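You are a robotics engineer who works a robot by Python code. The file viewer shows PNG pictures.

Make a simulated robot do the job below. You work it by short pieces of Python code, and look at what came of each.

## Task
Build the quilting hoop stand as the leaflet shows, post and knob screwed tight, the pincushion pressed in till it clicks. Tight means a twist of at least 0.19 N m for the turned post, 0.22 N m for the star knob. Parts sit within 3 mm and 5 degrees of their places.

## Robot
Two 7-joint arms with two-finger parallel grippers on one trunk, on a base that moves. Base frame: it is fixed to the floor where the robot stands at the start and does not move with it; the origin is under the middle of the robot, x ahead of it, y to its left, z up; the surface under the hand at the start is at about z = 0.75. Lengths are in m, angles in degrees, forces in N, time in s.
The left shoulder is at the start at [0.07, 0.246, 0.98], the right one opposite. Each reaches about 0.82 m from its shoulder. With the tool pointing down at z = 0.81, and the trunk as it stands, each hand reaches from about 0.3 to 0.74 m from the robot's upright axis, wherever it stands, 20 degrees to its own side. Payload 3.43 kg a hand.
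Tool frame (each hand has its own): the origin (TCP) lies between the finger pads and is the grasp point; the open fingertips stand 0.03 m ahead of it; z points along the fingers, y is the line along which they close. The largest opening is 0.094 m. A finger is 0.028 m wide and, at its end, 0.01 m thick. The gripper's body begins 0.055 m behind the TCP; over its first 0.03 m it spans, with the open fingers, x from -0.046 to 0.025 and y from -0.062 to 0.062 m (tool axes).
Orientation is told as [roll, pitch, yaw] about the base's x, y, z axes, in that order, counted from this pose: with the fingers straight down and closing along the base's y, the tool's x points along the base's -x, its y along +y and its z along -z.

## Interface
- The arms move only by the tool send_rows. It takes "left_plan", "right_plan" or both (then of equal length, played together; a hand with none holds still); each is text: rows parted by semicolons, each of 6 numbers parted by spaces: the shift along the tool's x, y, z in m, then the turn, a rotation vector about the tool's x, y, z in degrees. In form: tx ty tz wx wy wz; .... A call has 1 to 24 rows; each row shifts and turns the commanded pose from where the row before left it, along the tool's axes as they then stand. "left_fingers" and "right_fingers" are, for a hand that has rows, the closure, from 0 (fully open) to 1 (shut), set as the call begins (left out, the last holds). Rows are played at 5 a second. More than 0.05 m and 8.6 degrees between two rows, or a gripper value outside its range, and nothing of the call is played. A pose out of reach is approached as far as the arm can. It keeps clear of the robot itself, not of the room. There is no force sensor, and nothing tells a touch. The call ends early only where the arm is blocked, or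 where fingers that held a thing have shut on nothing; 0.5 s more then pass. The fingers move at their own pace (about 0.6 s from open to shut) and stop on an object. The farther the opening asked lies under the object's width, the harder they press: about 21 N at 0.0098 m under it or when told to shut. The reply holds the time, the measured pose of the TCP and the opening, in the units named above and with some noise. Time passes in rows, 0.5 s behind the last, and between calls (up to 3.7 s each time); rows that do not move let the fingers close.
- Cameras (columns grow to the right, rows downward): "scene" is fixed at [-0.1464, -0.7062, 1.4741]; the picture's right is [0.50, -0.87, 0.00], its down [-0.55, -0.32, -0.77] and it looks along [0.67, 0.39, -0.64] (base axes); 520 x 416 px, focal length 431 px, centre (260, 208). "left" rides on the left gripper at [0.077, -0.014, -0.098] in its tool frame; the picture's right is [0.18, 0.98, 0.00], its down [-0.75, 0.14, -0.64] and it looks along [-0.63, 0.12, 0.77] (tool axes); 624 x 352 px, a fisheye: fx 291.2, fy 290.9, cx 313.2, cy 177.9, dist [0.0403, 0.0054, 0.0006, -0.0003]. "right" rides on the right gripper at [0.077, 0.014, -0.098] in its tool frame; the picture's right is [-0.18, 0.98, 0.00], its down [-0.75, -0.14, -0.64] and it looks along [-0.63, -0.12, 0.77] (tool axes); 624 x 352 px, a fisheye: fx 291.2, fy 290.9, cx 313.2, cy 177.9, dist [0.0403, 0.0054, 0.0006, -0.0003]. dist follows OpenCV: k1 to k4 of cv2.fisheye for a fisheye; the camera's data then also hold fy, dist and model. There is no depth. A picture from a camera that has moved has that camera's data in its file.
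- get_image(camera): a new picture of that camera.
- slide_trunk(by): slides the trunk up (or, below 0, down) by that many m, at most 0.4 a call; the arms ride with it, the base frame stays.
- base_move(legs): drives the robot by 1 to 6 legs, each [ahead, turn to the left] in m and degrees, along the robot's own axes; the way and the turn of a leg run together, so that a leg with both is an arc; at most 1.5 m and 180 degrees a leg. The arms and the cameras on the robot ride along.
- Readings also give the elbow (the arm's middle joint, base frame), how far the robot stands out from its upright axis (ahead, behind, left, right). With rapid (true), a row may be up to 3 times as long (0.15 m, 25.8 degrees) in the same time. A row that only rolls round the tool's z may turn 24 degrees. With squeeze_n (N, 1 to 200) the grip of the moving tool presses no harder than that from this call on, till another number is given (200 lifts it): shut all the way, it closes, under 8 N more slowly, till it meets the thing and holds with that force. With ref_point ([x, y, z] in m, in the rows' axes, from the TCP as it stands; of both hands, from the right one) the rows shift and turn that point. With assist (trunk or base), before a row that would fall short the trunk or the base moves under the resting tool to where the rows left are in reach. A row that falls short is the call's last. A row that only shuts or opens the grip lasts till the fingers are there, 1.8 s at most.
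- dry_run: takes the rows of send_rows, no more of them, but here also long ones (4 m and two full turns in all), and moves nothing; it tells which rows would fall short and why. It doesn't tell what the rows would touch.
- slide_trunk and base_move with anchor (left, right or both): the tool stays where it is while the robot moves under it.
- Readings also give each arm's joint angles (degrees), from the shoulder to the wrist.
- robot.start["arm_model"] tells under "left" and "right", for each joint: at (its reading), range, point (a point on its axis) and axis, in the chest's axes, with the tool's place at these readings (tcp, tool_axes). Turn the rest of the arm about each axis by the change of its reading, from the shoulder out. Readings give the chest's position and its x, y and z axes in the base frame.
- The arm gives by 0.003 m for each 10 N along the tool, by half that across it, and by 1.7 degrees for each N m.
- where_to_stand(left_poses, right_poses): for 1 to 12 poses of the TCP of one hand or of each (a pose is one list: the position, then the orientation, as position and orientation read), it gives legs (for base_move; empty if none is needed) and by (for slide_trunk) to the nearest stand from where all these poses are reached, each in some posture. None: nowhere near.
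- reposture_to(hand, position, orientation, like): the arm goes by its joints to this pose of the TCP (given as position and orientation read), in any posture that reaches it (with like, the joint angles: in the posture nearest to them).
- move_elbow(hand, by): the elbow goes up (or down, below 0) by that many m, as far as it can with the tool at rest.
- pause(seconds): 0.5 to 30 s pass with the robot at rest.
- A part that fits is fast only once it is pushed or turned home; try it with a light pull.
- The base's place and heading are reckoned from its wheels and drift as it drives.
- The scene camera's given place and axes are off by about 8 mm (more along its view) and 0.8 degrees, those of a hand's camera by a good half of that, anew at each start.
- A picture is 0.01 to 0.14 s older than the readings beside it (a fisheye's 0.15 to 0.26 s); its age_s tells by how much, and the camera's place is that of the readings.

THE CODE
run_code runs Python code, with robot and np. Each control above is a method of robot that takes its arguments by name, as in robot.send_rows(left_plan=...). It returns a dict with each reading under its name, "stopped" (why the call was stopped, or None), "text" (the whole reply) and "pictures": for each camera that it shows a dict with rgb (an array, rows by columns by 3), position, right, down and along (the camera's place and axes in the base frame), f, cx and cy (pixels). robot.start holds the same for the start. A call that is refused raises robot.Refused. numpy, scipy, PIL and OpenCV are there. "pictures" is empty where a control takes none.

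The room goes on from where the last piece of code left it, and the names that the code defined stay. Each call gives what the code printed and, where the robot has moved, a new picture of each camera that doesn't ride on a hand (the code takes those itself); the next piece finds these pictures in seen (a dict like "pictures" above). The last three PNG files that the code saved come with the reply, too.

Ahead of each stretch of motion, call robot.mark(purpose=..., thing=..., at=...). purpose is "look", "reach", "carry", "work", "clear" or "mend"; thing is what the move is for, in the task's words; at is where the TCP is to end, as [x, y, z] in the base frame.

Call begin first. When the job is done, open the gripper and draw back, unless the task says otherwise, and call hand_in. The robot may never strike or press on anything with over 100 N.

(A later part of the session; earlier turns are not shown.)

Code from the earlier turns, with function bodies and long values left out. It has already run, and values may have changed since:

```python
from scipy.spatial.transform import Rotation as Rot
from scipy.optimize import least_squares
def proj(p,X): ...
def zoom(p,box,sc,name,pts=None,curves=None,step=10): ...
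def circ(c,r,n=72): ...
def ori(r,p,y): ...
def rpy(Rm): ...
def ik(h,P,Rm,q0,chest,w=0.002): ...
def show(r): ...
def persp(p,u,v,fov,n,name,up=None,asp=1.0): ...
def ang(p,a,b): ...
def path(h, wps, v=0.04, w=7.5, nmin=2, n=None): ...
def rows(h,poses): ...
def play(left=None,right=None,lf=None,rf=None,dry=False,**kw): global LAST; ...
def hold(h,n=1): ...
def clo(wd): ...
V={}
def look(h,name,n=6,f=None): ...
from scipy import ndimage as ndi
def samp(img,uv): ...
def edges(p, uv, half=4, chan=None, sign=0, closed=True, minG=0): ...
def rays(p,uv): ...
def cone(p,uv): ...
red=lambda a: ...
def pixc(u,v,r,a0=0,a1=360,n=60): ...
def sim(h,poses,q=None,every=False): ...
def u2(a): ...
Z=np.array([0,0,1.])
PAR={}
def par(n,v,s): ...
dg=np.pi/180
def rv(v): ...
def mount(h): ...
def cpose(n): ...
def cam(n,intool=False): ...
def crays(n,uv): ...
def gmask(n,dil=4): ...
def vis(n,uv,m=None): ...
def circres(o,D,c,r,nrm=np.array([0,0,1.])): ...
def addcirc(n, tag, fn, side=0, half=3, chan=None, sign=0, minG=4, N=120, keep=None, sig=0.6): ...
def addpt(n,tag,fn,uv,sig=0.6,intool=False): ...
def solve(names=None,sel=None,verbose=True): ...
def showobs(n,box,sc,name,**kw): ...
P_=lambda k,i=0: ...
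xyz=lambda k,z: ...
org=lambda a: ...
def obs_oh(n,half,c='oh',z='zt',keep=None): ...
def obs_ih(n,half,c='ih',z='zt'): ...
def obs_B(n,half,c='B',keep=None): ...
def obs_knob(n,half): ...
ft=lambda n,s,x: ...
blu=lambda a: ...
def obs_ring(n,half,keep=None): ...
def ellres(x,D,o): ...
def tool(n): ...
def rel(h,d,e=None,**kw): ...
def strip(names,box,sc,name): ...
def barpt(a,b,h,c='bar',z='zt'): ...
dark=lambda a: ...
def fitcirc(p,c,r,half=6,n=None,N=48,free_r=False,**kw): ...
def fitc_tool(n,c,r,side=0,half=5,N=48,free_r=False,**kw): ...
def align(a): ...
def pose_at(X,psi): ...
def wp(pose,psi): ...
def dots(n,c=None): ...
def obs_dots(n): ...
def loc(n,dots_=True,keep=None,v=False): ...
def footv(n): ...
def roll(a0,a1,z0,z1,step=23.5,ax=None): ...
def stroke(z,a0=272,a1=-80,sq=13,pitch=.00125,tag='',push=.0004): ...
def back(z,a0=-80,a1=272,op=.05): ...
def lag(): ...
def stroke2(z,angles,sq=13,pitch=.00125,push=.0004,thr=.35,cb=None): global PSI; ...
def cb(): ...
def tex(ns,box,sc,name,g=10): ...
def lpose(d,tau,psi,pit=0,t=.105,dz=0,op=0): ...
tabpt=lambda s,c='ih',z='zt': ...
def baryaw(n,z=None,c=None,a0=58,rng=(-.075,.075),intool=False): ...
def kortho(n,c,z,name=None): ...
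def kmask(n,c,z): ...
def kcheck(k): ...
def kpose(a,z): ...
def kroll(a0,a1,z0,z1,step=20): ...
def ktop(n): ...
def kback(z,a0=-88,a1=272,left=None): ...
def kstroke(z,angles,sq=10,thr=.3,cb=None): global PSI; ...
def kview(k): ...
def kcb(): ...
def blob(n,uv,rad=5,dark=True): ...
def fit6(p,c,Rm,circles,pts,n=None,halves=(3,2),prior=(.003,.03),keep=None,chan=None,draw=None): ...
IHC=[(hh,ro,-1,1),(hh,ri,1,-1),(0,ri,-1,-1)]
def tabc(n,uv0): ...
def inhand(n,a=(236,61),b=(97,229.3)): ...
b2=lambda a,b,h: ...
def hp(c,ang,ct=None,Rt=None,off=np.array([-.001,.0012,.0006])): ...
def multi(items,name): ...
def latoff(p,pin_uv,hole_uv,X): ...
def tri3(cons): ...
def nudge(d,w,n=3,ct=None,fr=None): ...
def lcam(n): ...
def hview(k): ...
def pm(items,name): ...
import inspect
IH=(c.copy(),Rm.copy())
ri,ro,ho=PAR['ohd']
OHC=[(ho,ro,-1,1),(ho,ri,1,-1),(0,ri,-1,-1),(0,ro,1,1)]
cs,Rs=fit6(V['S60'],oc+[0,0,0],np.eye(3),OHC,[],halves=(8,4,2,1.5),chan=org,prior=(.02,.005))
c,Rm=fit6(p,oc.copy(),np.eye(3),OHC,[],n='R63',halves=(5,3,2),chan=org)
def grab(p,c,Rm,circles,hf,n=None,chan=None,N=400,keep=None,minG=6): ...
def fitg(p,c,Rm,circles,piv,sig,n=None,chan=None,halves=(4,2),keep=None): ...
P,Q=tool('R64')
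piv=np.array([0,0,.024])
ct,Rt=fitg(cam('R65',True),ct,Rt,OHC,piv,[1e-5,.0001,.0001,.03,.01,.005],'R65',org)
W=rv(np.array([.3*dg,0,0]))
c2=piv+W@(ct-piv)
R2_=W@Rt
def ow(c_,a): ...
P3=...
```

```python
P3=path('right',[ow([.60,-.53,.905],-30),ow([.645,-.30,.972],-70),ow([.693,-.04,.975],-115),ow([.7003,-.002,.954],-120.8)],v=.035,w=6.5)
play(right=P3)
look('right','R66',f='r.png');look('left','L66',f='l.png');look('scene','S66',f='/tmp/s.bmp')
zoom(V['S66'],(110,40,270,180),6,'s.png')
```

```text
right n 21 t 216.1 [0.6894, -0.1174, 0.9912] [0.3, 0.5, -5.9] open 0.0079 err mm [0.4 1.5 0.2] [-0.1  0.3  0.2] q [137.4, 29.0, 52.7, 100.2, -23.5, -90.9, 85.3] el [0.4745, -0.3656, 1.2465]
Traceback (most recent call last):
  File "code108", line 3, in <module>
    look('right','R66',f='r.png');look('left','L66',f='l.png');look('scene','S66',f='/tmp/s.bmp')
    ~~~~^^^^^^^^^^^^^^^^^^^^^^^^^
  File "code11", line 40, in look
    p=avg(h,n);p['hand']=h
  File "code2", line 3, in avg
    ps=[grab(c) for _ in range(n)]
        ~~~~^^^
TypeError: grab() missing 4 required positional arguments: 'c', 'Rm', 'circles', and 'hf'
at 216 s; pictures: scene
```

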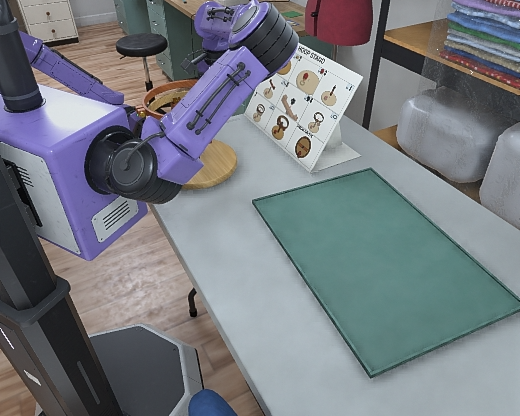

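```python
cedges=grab
exec(inspect.getsource(fitg).replace('grab(','cedges('))
def grab(c_):
    r=robot.get_image(camera=c_);return dict(r['pictures'][c_])
look('right','R66',f='r.png');look('left','L66',f='l.png');look('scene','S66',f='/tmp/s.bmp')
zoom(V['S66'],(110,40,270,180),6,'s.png')
print({k:type(v) for k,v in V['R66'].items()}=={k:type(v) for k,v in V['R65'].items()})
```

```text
True
at 216 s; pictures: r.png, l.png, s.png
```

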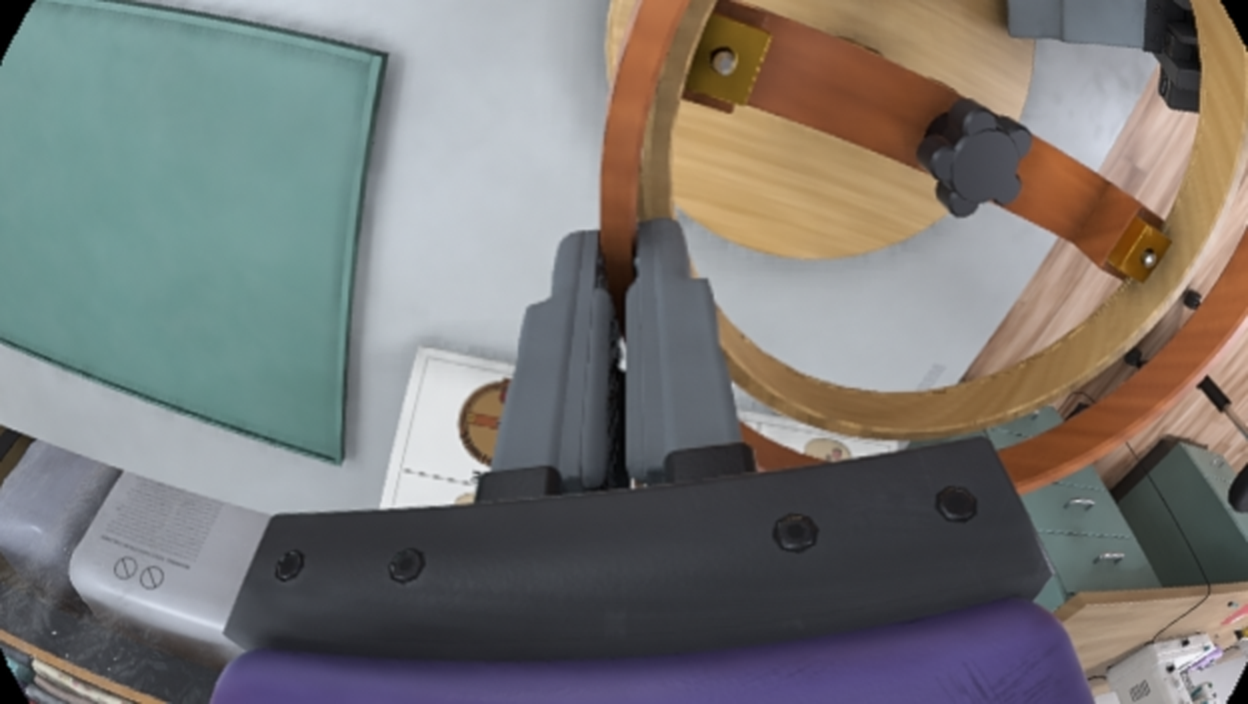

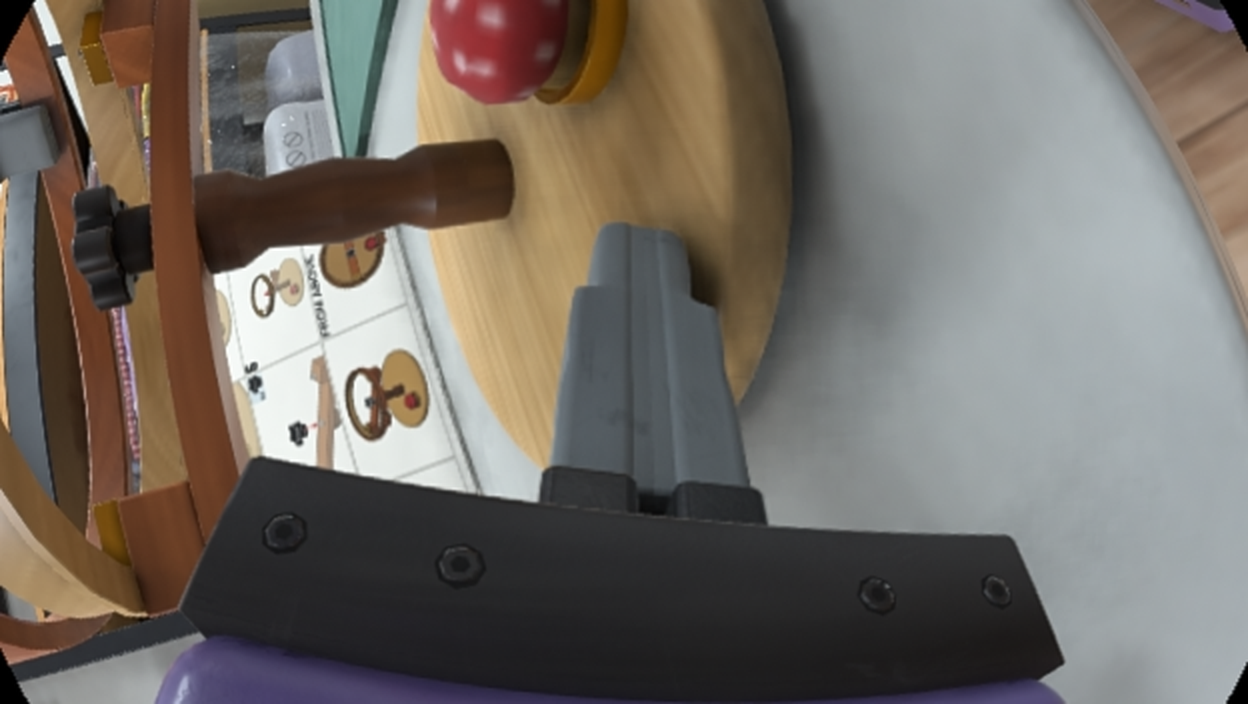

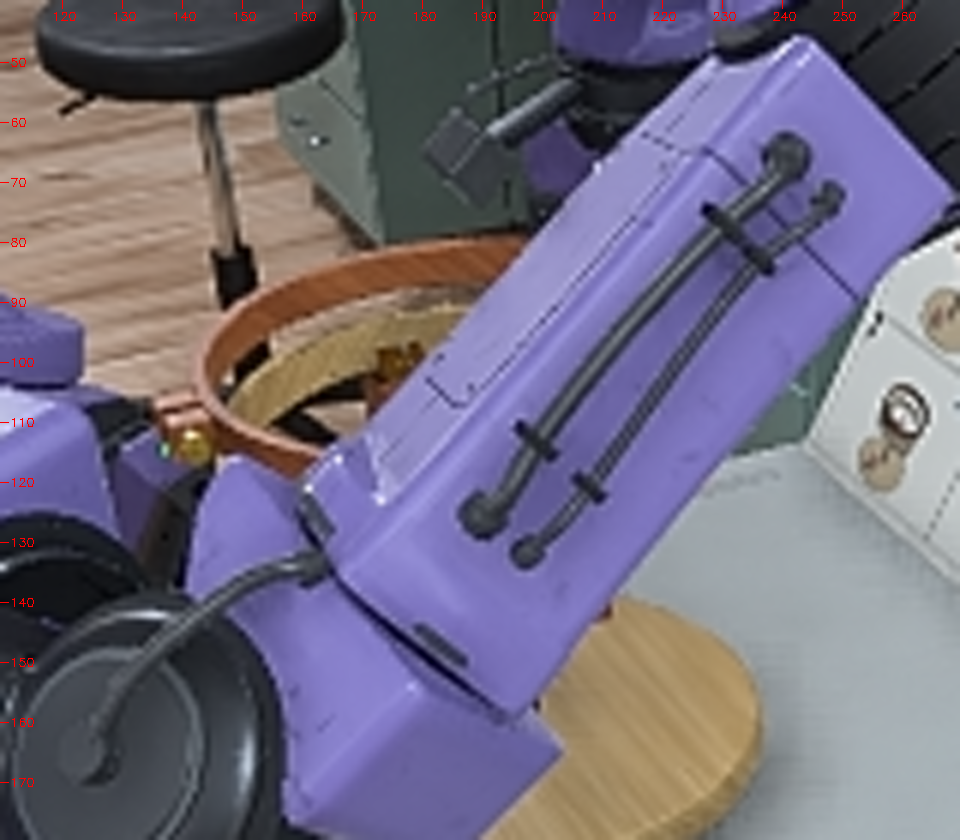

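```python
def both(k,draw=True):
    global ci,Ri,co,Ro
    n='R%d'%k;p=cam(n);P,Q=tool(n)
    c0=np.array([.7003,-.002,.919])
    ci,Ri=fitg(p,c0,np.eye(3),IHC,c0,[.003]*3+[.004,.004,1e-5],n,None,halves=(4,2,1.5),keep=lambda uv,X:np.ones(len(uv),bool))
    co,Ro=fitg(p,P+Q@c2,Q@R2_,OHC,P+Q@piv,[.0002]*3+[.01,.01,.005],n,None,halves=(2,1.5))
    print('inner',ci,(Ri[:2,2]/dg).round(2),'outer',co,(Ro[:2,2]/dg).round(2),'held',P+Q@c2,((Q@R2_)[:2,2]/dg).round(2))
    print('offset mm',((co-ci)*1e3).round(1),((P+Q@c2-ci)*1e3).round(1))
    if draw:
        cv=[circ([0,0,z],r_,200)@Ri.T+ci for z,r_,*_ in IHC]+[circ([0,0,z],r_,200)@Ro.T+co for z,r_,*_ in OHC]
        zoom(p,(280,0,624,260),3,'r.png',curves=cv,step=20)
        zoom(lcam('L%d'%k),(0,0,130,340),4,'l.png',curves=[x-ci+IH[0] for x in cv],step=20)
both(66)
# scene camera localised on the inner hoop
csi,Rsi=fit6(V['S62'],np.array([.7003,-.002,.919])+[.003,.01,-.005],Rs,IHC,[],halves=(3,2,1.2),prior=(.01,.004))
print(csi,Rot.from_matrix(Rsi).as_rotvec(degrees=True))
def scam(n):
    p=dict(V[n]);W=Rs.T;p['position']=W@(p['position']-csi)+np.array([.7003,-.002,.919])
    for k in('right','down','along'): p[k]=W@np.array(p[k])
    return p
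c0=np.array([.7003,-.002,.919])
def clampbox(c_,a):
    r_,t_=u2(a),u2(a+90);s=np.linspace(0,1,12)[:,None]
    K=[c_+r_*rr+t_*tt+Z*ho for rr,tt in((.12,-.0165),(.138,-.0165),(.138,.0165),(.12,.0165))]
    return np.vstack([K[i]*(1-s)+K[i+1]*s for i in range(3)]+[(K[0]+K[3])/2*(1-s)+(K[1]+K[2])/2*s])
multi([(scam('S62'),(130,70,240,140),7,dict(curves=[circ(c0+Z*z,r_,120) for z,r_,*_ in IHC])),(scam('S66'),(130,70,210,140),7,dict(curves=[circ([0,0,z],r_,120)@Ro.T+co-ci+c0 for z,r_,*_ in OHC]+[clampbox(co-ci+c0,148)]))],'s.png')
```

```text
fitg [120, 32, 189] 0.19 [1.16 1.13 0.31] [1.17 0.29 0.  ]
fitg [56, 25, 75, 10] 0.22 [ 0.    0.05 -0.15] [-0.13 -0.09  0.  ]
inner [ 0.7015 -0.0009  0.9193] [ 0.29 -1.17] outer [ 0.7011 -0.0018  0.9529] [0.25 0.25] held [ 0.7011 -0.0018  0.9533] [0.35 0.12]
offset mm [-0.3 -0.9 33.6] [-0.4 -0.9 34. ]
fit6 [76, 68, 76] 0.11 []
[0.6958 0.0087 0.9129] [-0.6048 -0.0253 -0.0004]
at 216 s; pictures: r.png, l.png, s.png
```

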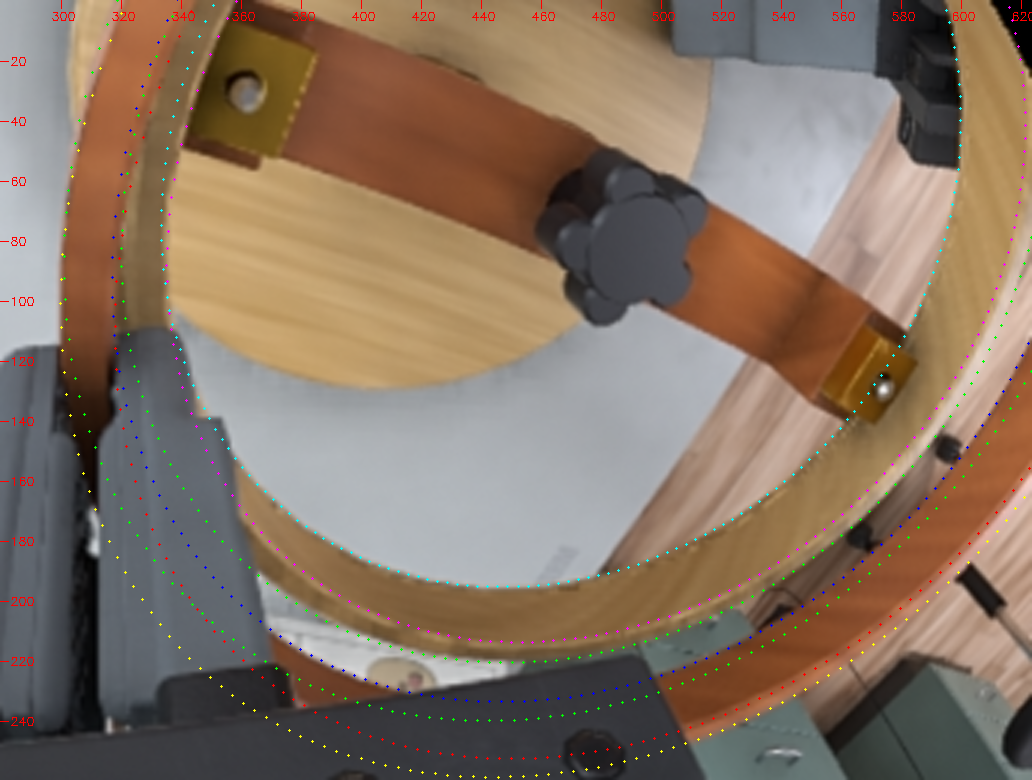

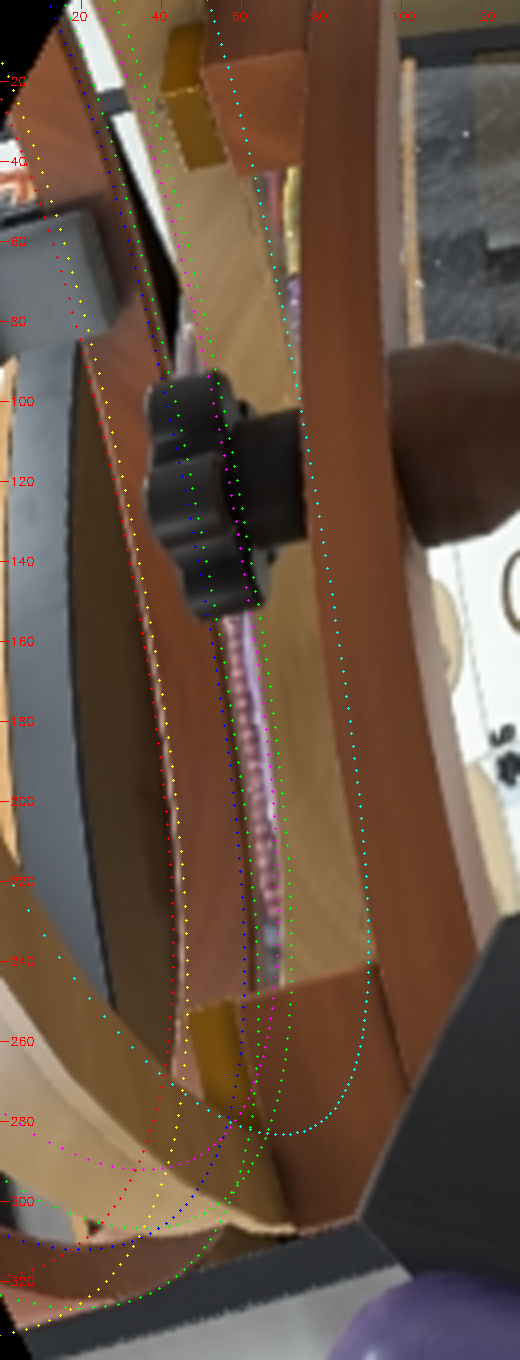

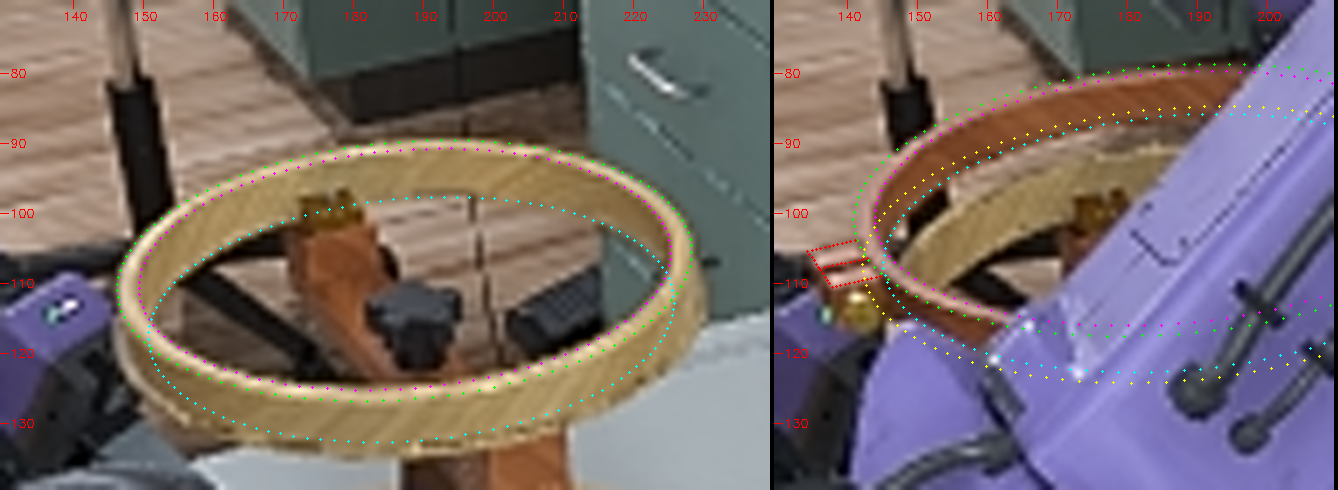

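```python
def mv(p,x,cen):
    W=rv(x[3:]);q=dict(p);q['position']=W@(p['position']-cen)+cen+x[:3]
    for k in('right','down','along'): q[k]=W@np.array(p[k])
    return q
ang=lambda X:np.degrees(np.arctan2(X[:,1],X[:,0]))%360
def kL_i(uv,X):
    a=ang(X);far=(a>200)|(a<30)
    return (uv[:,0]>6)&(uv[:,1]>4)&np.where(far,(X[:,2]>.01)&(((uv[:,1]<88))|((uv[:,1]>158)&(uv[:,1]<243)))|((X[:,2]<.01)&(uv[:,1]>46)&(uv[:,1]<85)&False),(X[:,2]<.01)&(uv[:,1]<250))
def kL_o(uv,X):
    a=ang(X);far=(a>200)|(a<30)
    return (uv[:,0]>8)&(uv[:,1]>12)&np.where(far,((uv[:,1]<48)|((uv[:,1]>158)&(uv[:,1]<243))|((X[:,2]>.01)&(uv[:,1]>88)&(uv[:,1]<260))),(uv[:,1]>311)&(X[:,2]>.01))
def kS_o(uv,X): return (uv[:,0]+uv[:,1]*.85<258)&(uv[:,1]<114)&~((uv[:,0]<146)&(uv[:,1]>102))
def joint(k,draw=True):
    global co,Ro,JC
    n='R%d'%k;P,Q=tool(n);c0=np.array([.7003,-.002,.919])
    cams0=dict(R=cam(n),L=lcam('L%d'%k),S=scam('S%d'%k),Si=scam('S62'),R1=cam('R61'))
    idx=dict(R=0,L=1,S=2,Si=2,R1=3)
    sig=np.r_[[.002]*3+[.005]*3,[.001]*3+[.003]*3,[.003]*3+[.003]*3,[.002]*3+[.005]*3,[.0004]*3+[.015,.015,.01],[.0004,.001,.001],[.0002,.0002,.0004]]
    pv=P+Q@piv;oc0=P+Q@c2;oR0=Q@R2_
    def model(x):
        y=x*sig;T=[(y[6*i:6*i+3],rv(y[6*i+3:6*i+6])) for i in range(4)]
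        W=rv(y[27:30]);cc=pv+y[24:27]+W@(oc0-pv);RR=W@oR0
        cc=T[0][1]@(cc-c0)+c0+T[0][0];RR=T[0][1]@RR
        return T,cc,RR,PAR['ihd']+y[30:33],PAR['ohd']+y[33:36]
    x=np.zeros(36);x[:3]=(c0-ci)/sig[:3]
    for hf in(2.5,1.5,1.2):
        T,cc,RR,di,do=model(x);E=[]
        for key,hoop,keep in(('R','i',None),('R','o',None),('L','i',kL_i),('L','o',kL_o),('Si','i',None),('S','o',kS_o),('R1','i',None)):
            p=mv(cams0[key],(x*sig)[6*idx[key]:6*idx[key]+6],c0);d=di if hoop=='i' else do
            L=[(1,1,-1),(1,0,1),(0,0,-1)]+([(0,1,1)] if hoop=='o' else [])
            if key=='L': L=[(1,0,-1),(0,0,1)]+([(0,1,-1),(1,1,1)] if hoop=='o' else [])
            for zt_,ir,side in L:
                e=cedges(p,c0 if hoop=='i' else cc,np.eye(3) if hoop=='i' else RR,[(zt_*d[2],d[ir],side,0)],hf,{'R':n,'R1':'R61'}.get(key),keep=keep,N=300)
                if e: E.append((key,hoop,zt_,ir,e[0][2]@T[idx[key]][1]))
        def f(x,split=False):
            T,cc,RR,di,do=model(x);out=[]
            for key,hoop,zt_,ir,D in E:
                t,W=T[idx[key]];o=W@(cams0[key]['position']-c0)+c0+t;d,c_,nz=(di,c0,Z) if hoop=='i' else (do,cc,RR[:,2])
                out.append(circres(o,D@W.T,c_+nz*zt_*d[2],d[ir],nz)*.6)
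            return out if split else np.r_[np.concatenate(out),x*.3]
        s=least_squares(f,x,loss='soft_l1',f_scale=.4);x=s.x
    T,co,Ro,di,do=model(x)
    print([(e[:4],len(r),round(np.mean(r)/.6,2),round(np.std(r)/.6,2)) for e,r in zip(E,f(x,True))])
    print((x*sig*1e3).round(1).reshape(6,6));print('dims',di,do);print('offset',((co-c0)*1e3).round(1),'normal deg',(Ro[:2,2]/dg).round(2))
    JC={key:mv(cams0[key],(x*sig)[6*idx[key]:6*idx[key]+6],c0) for key in cams0}
    cv=[circ([0,0,z*di[2]],di[i],200)+c0 for z,i in((1,1),(1,0),(0,0))]+[circ([0,0,z*do[2]],do[i],200)@Ro.T+co for z,i in((1,1),(1,0),(0,0),(0,1))]
    zoom(JC['R'],(280,0,624,260),3,'r.png',curves=cv,step=20);zoom(JC['L'],(0,0,130,340),4,'l.png',curves=cv,step=20)
    zoom(JC['S'],(130,70,210,140),10,'s.png',curves=cv+[clampbox(co,148)])
joint(66)
```

```text
[(('R', 'i', 1, 1), 90, np.float64(-0.11), np.float64(0.3)), (('R', 'i', 1, 0), 24, np.float64(0.09), np.float64(0.32)), (('R', 'i', 0, 0), 139, np.float64(0.07), np.float64(0.24)), (('R', 'o', 1, 1), 44, np.float64(0.12), np.float64(0.28)), (('R', 'o', 1, 0), 18, np.float64(-0.02), np.float64(0.32)), (('R', 'o', 0, 0), 58, np.float64(-0.05), np.float64(0.25)), (('R', 'o', 0, 1), 6, np.float64(-0.36), np.float64(0.29)), (('L', 'i', 1, 0), 81, np.float64(0.02), np.float64(0.48)), (('L', 'i', 0, 0), 8, np.float64(-0.04), np.float64(0.3)), (('L', 'o', 1, 0), 3, np.float64(0.38), np.float64(0.41)), (('L', 'o', 0, 1), 15, np.float64(-0.01), np.float64(0.38)), (('Si', 'i', 1, 1), 156, np.float64(0.06), np.float64(0.14)), (('Si', 'i', 1, 0), 138, np.float64(-0.04), np.float64(0.13)), (('Si', 'i', 0, 0), 153, np.float64(-0.06), np.float64(0.24)), (('S', 'o', 1, 1), 79, np.float64(-0.14), np.float64(0.33)), (('S', 'o', 1, 0), 20, np.float64(0.36), np.float64(0.29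)), (('S', 'o', 0, 0), 68, np.float64(0.04), np.float64(0.29)), (('R1', 'i', 1, 1), 82, np.float64(0.1), np.float64(0.22)), (('R1', 'i', 1, 0), 50, np.float64(-0.01), np.float64(0.48)), (('R1', 'i', 0, 0), 139, np.float64(-0.09), np.float64(0.31))]
[[ -1.5  -1.6   0.4 -19.   -6.5   0.1]
 [  0.4  -0.4   0.3  -2.8  -1.3  -0. ]
 [ -2.5  -2.1   2.    4.5  -1.7  -0.1]
 [  0.3  -0.2   0.3  -0.8   1.   -0. ]
 [  0.   -0.   -2.5   4.5 -12.6  -0.5]
 [  0.6   0.2   0.5  -0.2  -0.6   0.4]]
dims [0.1037 0.1114 0.022 ] [0.1123 0.1198 0.0189]
offset [-0.7 -0.7 32.9] normal deg [-0.75  0.95]
at 216 s; pictures: r.png, l.png, s.png
```

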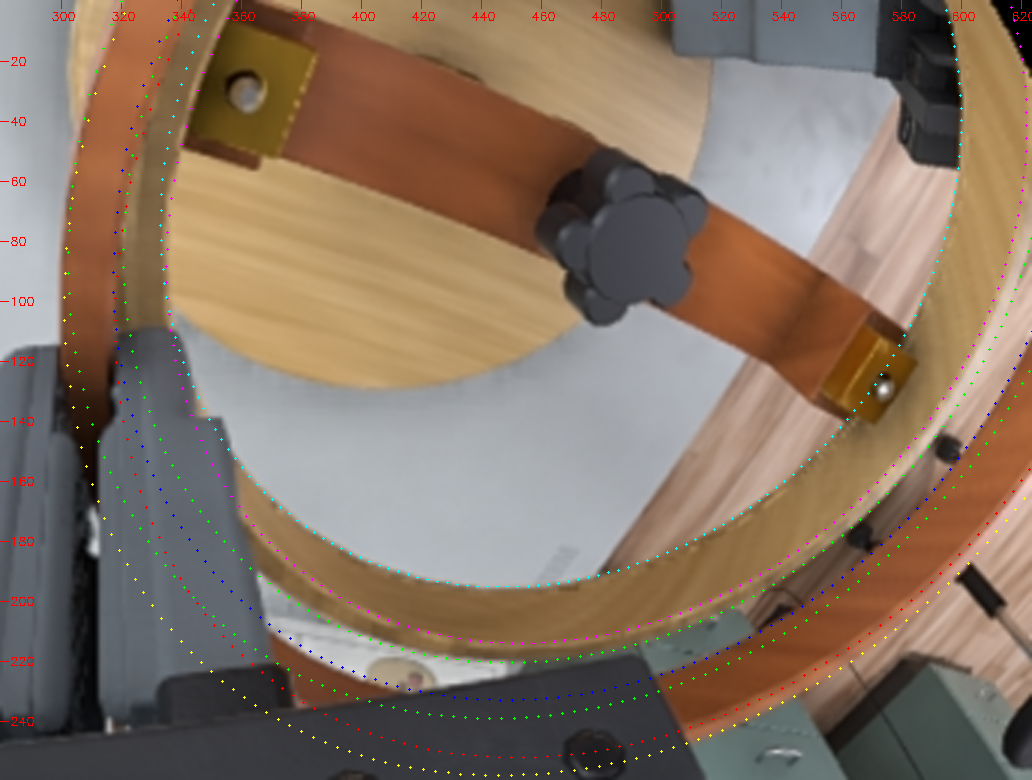

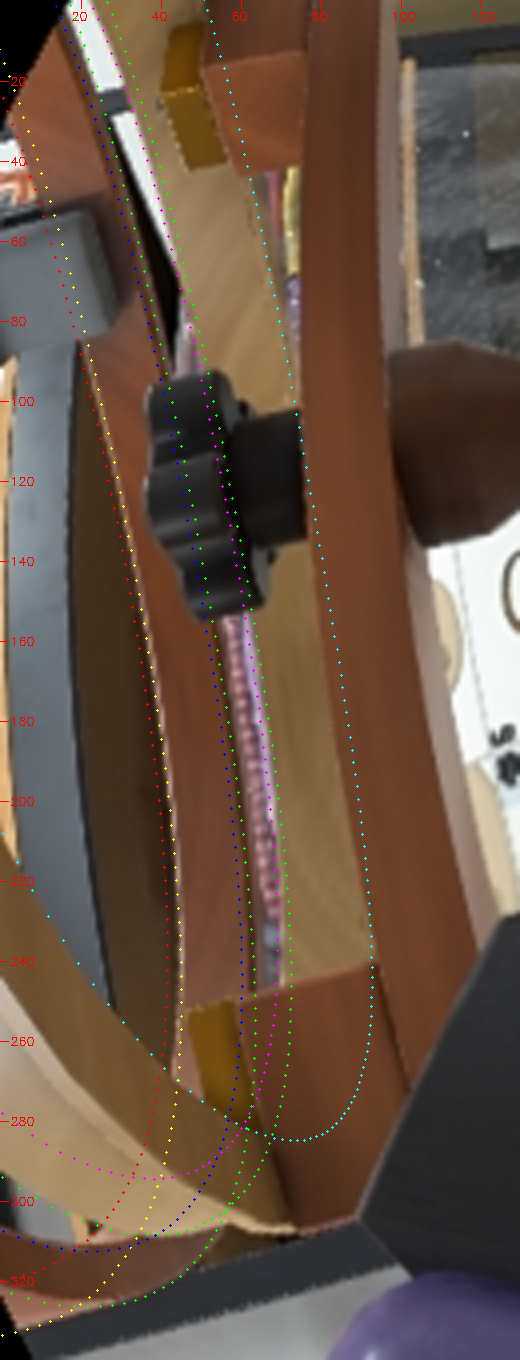

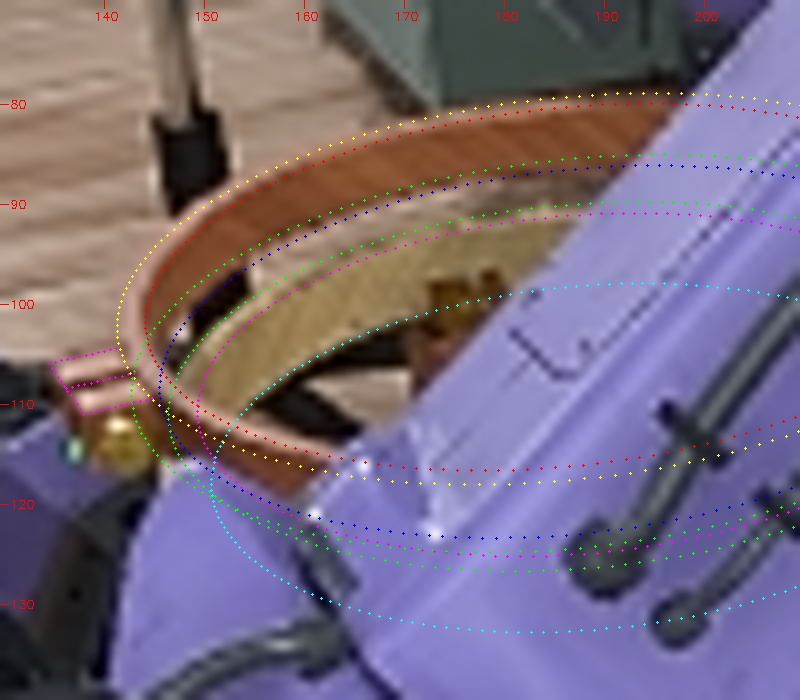

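```python
play(right=nudge([.0005,.0007,-.0145],[.5,.4,0],4,ct=c2))
look('right','R67',f='r0.png');look('left','L67',f='/tmp/l.bmp');look('scene','S67',f='/tmp/s.bmp')
both(67,False);joint(67)
```

```text
right n 4 t 217.4 [0.6891, -0.1193, 0.9758] [0.9, 0.6, -5.8] open 0.0079 err mm [-0.7 -0.8  0.2] [-0.  -0.   0.3] q [136.1, 29.4, 51.9, 101.3, -25.6, -88.1, 84.4] el [0.4758, -0.369, 1.2354]
fitg [73, 30, 190] 0.18 [ 0.63 -1.71  1.42] [ 0.75  0.31 -0.  ]
fitg [53, 25, 74, 10] 0.17 [-0.    0.18 -0.12] [-0.08 -0.08  0.06]
inner [ 0.7009 -0.0037  0.9204] [ 0.31 -0.75] outer [ 0.7005 -0.0031  0.9388] [ 0.31 -0.4 ] held [ 0.7006 -0.0033  0.9391] [ 0.39 -0.48]
offset mm [-0.5  0.6 18.4] [-0.4  0.4 18.7]
[(('R', 'i', 1, 1), 54, np.float64(-0.03), np.float64(0.1)), (('R', 'i', 1, 0), 23, np.float64(0.09), np.float64(0.43)), (('R', 'i', 0, 0), 140, np.float64(0.01), np.float64(0.27)), (('R', 'o', 1, 1), 39, np.float64(0.11), np.float64(0.3)), (('R', 'o', 1, 0), 19, np.float64(-0.01), np.float64(0.26)), (('R', 'o', 0, 0), 57, np.float64(-0.07), np.float64(0.17)), (('R', 'o', 0, 1), 9, np.float64(-0.16), np.float64(0.32)), (('L', 'i', 1, 0), 83, np.float64(-0.01), np.float64(0.15)), (('L', 'i', 0, 0), 8, np.float64(-0.01), np.float64(0.34)), (('L', 'o', 1, 0), 17, np.float64(-0.02), np.float64(0.17)), (('L', 'o', 0, 1), 11, np.float64(-0.0), np.float64(0.39)), (('L', 'o', 1, 1), 6, np.float64(0.07), np.float64(0.05)), (('Si', 'i', 1, 1), 156, np.float64(-0.01), np.float64(0.11)), (('Si', 'i', 1, 0), 138, np.float64(-0.01), np.float64(0.12)), (('Si', 'i', 0, 0), 155, np.float64(-0.08), np.float64(0.24)), (('S', 'o', 1, 1), 68, np.float64(-0.11), np.float64(0.19)), (('S', 'o', 1, 0), 7, np.float64(0.56), np.float64(0.03)), (('S', 'o', 0, 0), 61, np.float64(0.26), np.float64(0.21)),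 (('R1', 'i', 1, 1), 83, np.float64(0.02), np.float64(0.24)), (('R1', 'i', 1, 0), 50, np.float64(0.01), np.float64(0.47)), (('R1', 'i', 0, 0), 142, np.float64(-0.03), np.float64(0.34))]
[[ -0.9   1.6  -1.2 -12.4  -9.2   0.1]
 [ -0.6   0.3  -0.1  -5.9  -4.6  -0. ]
 [  0.1  -0.1   0.3   2.6  -2.8  -0. ]
 [  0.4   0.2   0.1  -0.9   0.9   0. ]
 [ -0.    0.3  -0.3  -0.9  -2.9   3.1]
 [  0.3   0.1   0.6   0.   -0.6   0.4]]
dims [0.1034 0.1113 0.0221] [0.1126 0.1197 0.0189]
offset [-1.2  0.9 18.6] normal deg [-0.3   0.28]
at 217 s; pictures: scene, r.png, l.png, s.png
```

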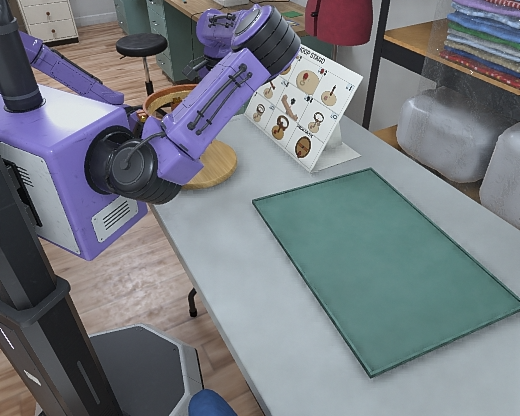

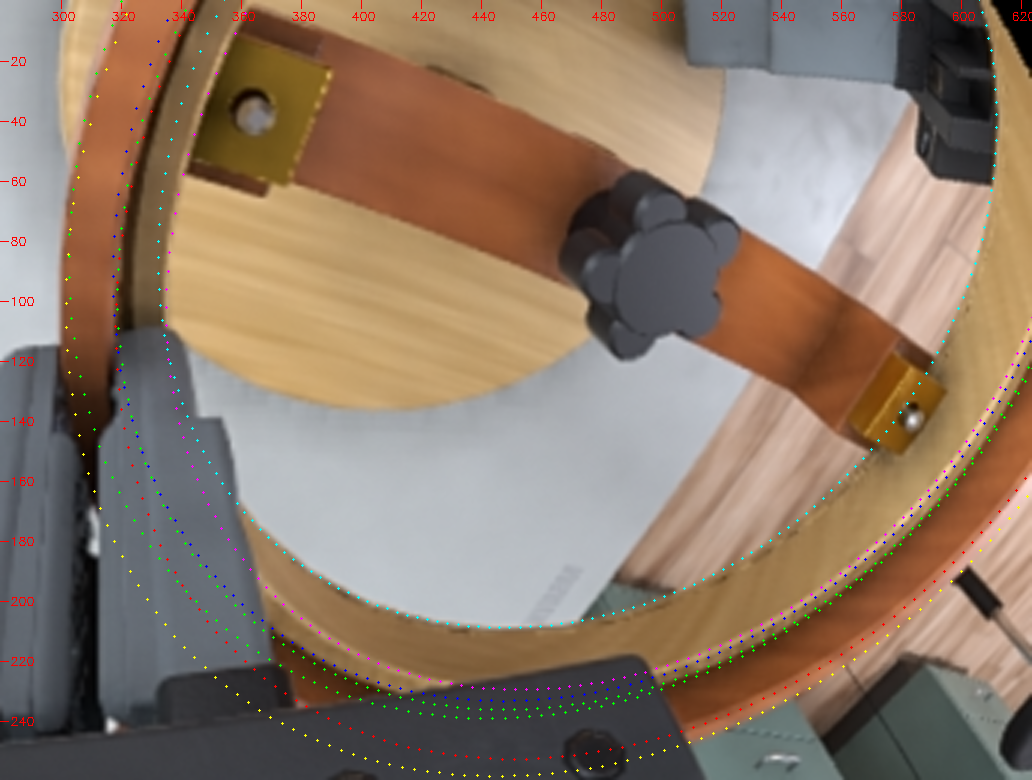

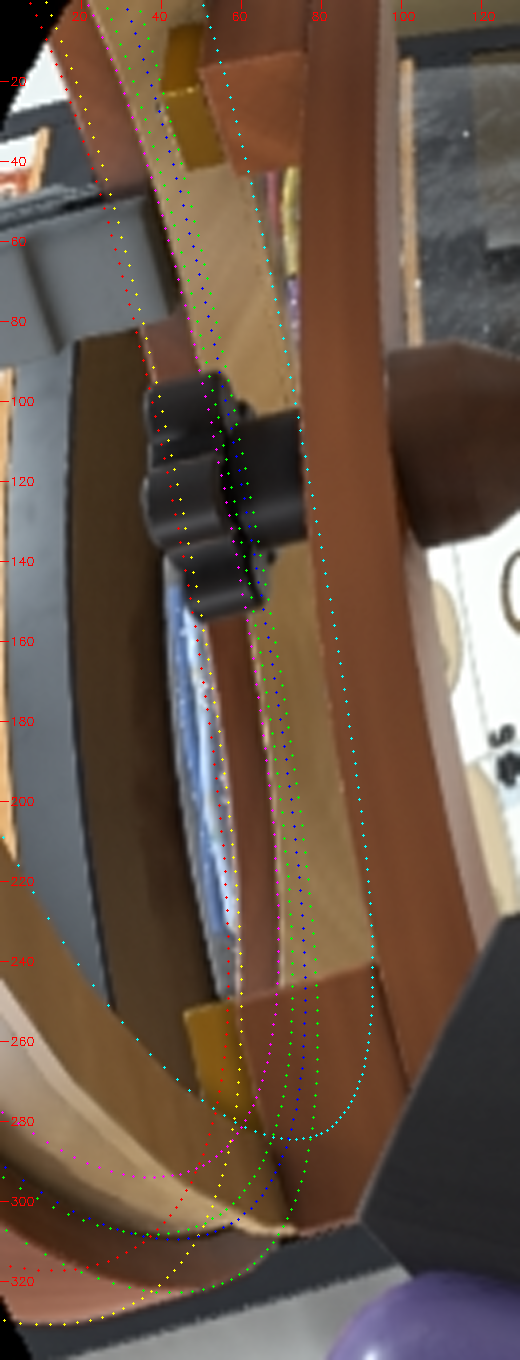

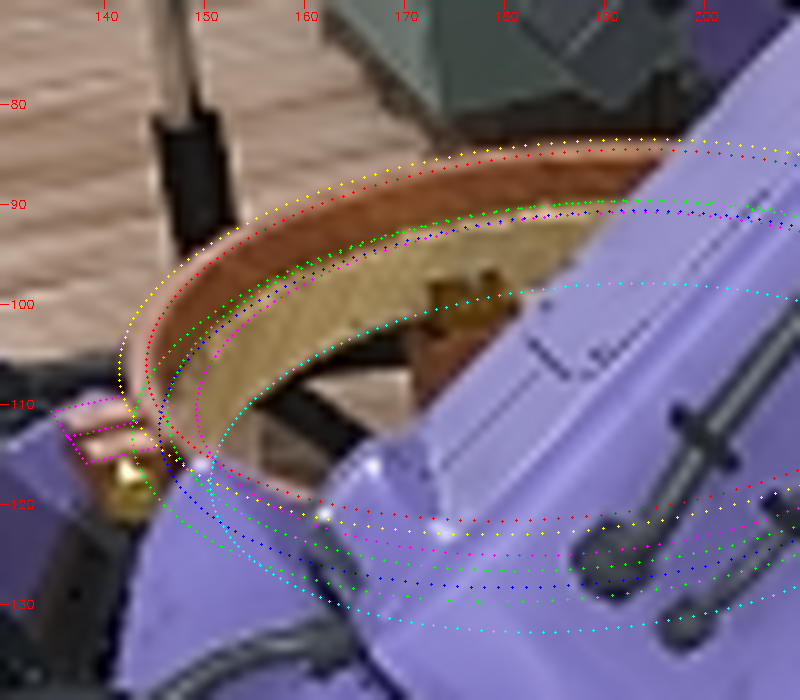

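```python
play(right=nudge([.0005,-.0002,-.0042],[-.3,0,0],2,ct=c2))
look('right','R68',f='r0.png');look('left','L68',f='/tmp/l.bmp');look('scene','S68',f='/tmp/s.bmp')
both(68,False);joint(68)
```

```text
right n 2 t 218.1 [0.6897, -0.118, 0.974] [0.9, 0.5, -5.8] open 0.0079 err mm [-0.6  0.5  2. ] [ 0.3 -0.1  0.3] q [135.8, 29.3, 51.8, 101.3, -26.0, -87.6, 84.2] el [0.4758, -0.3638, 1.2335]
fitg [72, 30, 191] 0.17 [-0.44 -0.33  1.86] [0.52 0.09 0.  ]
fitg [57, 24, 75, 9] 0.36 [-0.    0.1  -0.16] [0.49 0.32 0.04]
inner [ 0.6999 -0.0023  0.9209] [ 0.09 -0.52] outer [ 0.7011 -0.0018  0.9381] [ 0.6  -0.96] held [ 0.7012 -0.002   0.9373] [ 0.29 -0.47]
offset mm [ 1.2  0.6 17.2] [ 1.4  0.4 16.4]
[(('R', 'i', 1, 1), 54, np.float64(-0.03), np.float64(0.08)), (('R', 'i', 1, 0), 22, np.float64(0.07), np.float64(0.42)), (('R', 'i', 0, 0), 145, np.float64(0.01), np.float64(0.3)), (('R', 'o', 1, 1), 39, np.float64(0.09), np.float64(0.31)), (('R', 'o', 1, 0), 18, np.float64(0.0), np.float64(0.16)), (('R', 'o', 0, 0), 53, np.float64(-0.06), np.float64(0.13)), (('R', 'o', 0, 1), 8, np.float64(-0.12), np.float64(0.27)), (('L', 'i', 1, 0), 83, np.float64(-0.02), np.float64(0.18)), (('L', 'i', 0, 0), 8, np.float64(0.01), np.float64(0.35)), (('L', 'o', 1, 0), 17, np.float64(-0.04), np.float64(0.21)), (('L', 'o', 0, 1), 12, np.float64(0.11), np.float64(0.46)), (('L', 'o', 1, 1), 7, np.float64(0.03), np.float64(0.13)), (('Si', 'i', 1, 1), 156, np.float64(0.0), np.float64(0.12)), (('Si', 'i', 1, 0), 138, np.float64(-0.01), np.float64(0.11)), (('Si', 'i', 0, 0), 154, np.float64(-0.08), np.float64(0.25)), (('S', 'o', 1, 1), 67, np.float64(-0.17), np.float64(0.23)), (('S', 'o', 1, 0), 4, np.float64(0.17), np.float64(0.0)), (('S', 'o', 0, 0), 63, np.float64(0.29), np.float64(0.22)), (('R1', 'i',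 1, 1), 83, np.float64(0.03), np.float64(0.24)), (('R1', 'i', 1, 0), 50, np.float64(0.01), np.float64(0.46)), (('R1', 'i', 0, 0), 142, np.float64(-0.04), np.float64(0.34))]
[[ -0.4   0.   -0.9 -11.8  -4.4   0. ]
 [ -0.7   0.2  -0.   -4.8  -3.8  -0. ]
 [ -1.6  -1.5   1.4   2.7  -3.9  -0. ]
 [  0.2  -0.1   0.4  -1.    0.9  -0. ]
 [ -0.    0.3   0.5   3.3  -1.3   3.4]
 [  0.6   0.4   0.6   0.1  -0.6  -0.9]]
dims [0.1036 0.1116 0.0221] [0.1126 0.1198 0.0176]
offset [ 0.1  0.7 18.3] normal deg [-0.04  0.01]
at 218 s; pictures: scene, r.png, l.png, s.png
```

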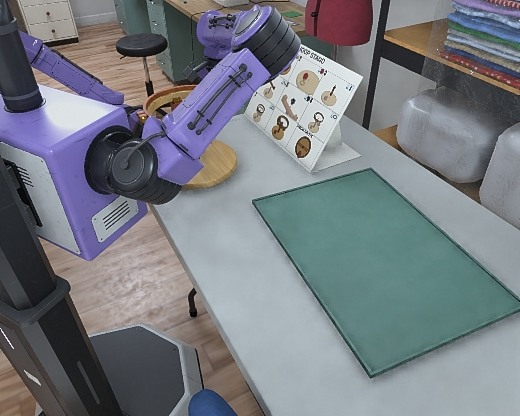

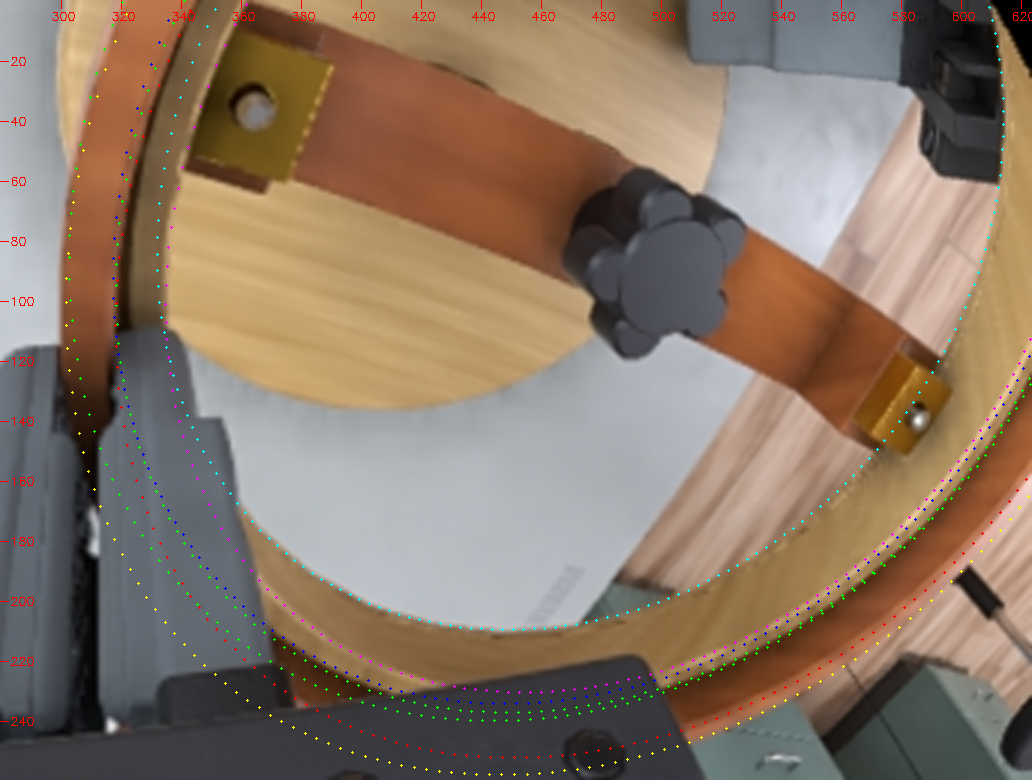

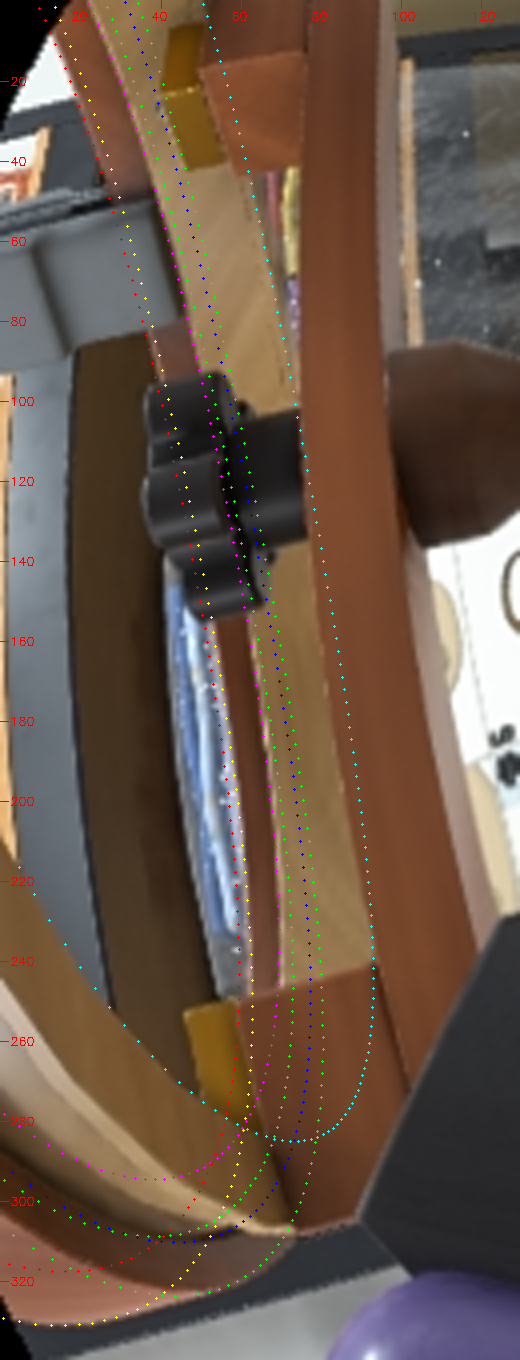

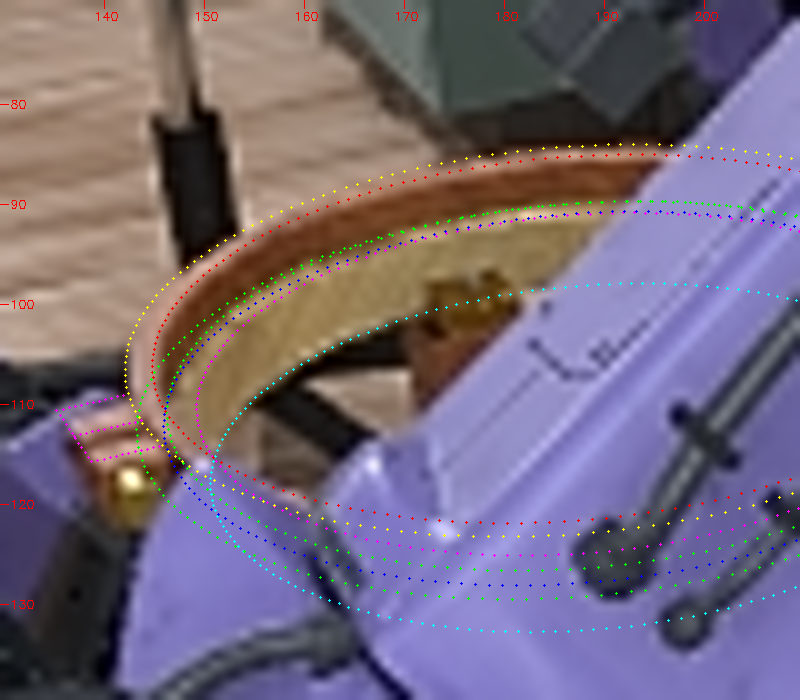

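```python
multi([(V[n],(0,260,100,340),6,{}) for n in('L66','L67','L68')],'a.png')
multi([(V[n],(5,20,75,110),8,{}) for n in('L67','L68')],'b.png')
multi([(V[n],(130,75,200,130),9,{}) for n in('S62','S67','S68')],'c.png')
def shift(a,b,box):
    x0,y0,x1,y1=box;A=V[a]['rgb'];B=V[b]['rgb'];Y,X=np.mgrid[y0:y1,x0:x1]
    def f(s):
        Bs=np.stack([ndi.map_coordinates(B[...,i],[Y+s[1],X+s[0]],order=1) for i in range(3)],-1)
        return np.r_[(Bs*s[2]-A[y0:y1,x0:x1]).ravel(),s[:2]*30]
    return least_squares(f,[.01,.01,1]).x[:2].round(2)
for nm,bx in(('outer bottom 70deg',(8,318,40,332)),('outer far arc',(54,190,64,230)),('inner near arc',(2,215,25,250)),('finger',(5,55,25,90)),('knob',(34,95,44,135))):
    print(nm,shift('L66','L67',bx),shift('L67','L68',bx))
for nm,bx in(('far top',(170,82,192,88)),('clamp',(136,110,146,122))): print(nm,shift('S67','S68',bx))
for nm,bx in(('outer far',(540,205,590,232)),('outer near',(296,60,306,110))): print(nm,shift('R66','R67',bx),shift('R67','R68',bx))
```

```text
outer bottom 70deg [6.88 0.34] [3.7  0.31]
outer far arc [0.58 0.42] [0.61 0.48]
inner near arc [-0.05  0.34] [ 0.   -0.09]
finger [ 0.33 -0.45] [1.88 0.74]
knob [0.37 0.22] [0.01 0.07]
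far top [0.73 0.56]
clamp [0.32 0.85]
outer far [-1.13  0.57] [0.25 0.21]
outer near [0.   0.58] [-0.01  0.04]
at 218 s; pictures: a.png, b.png, c.png
```

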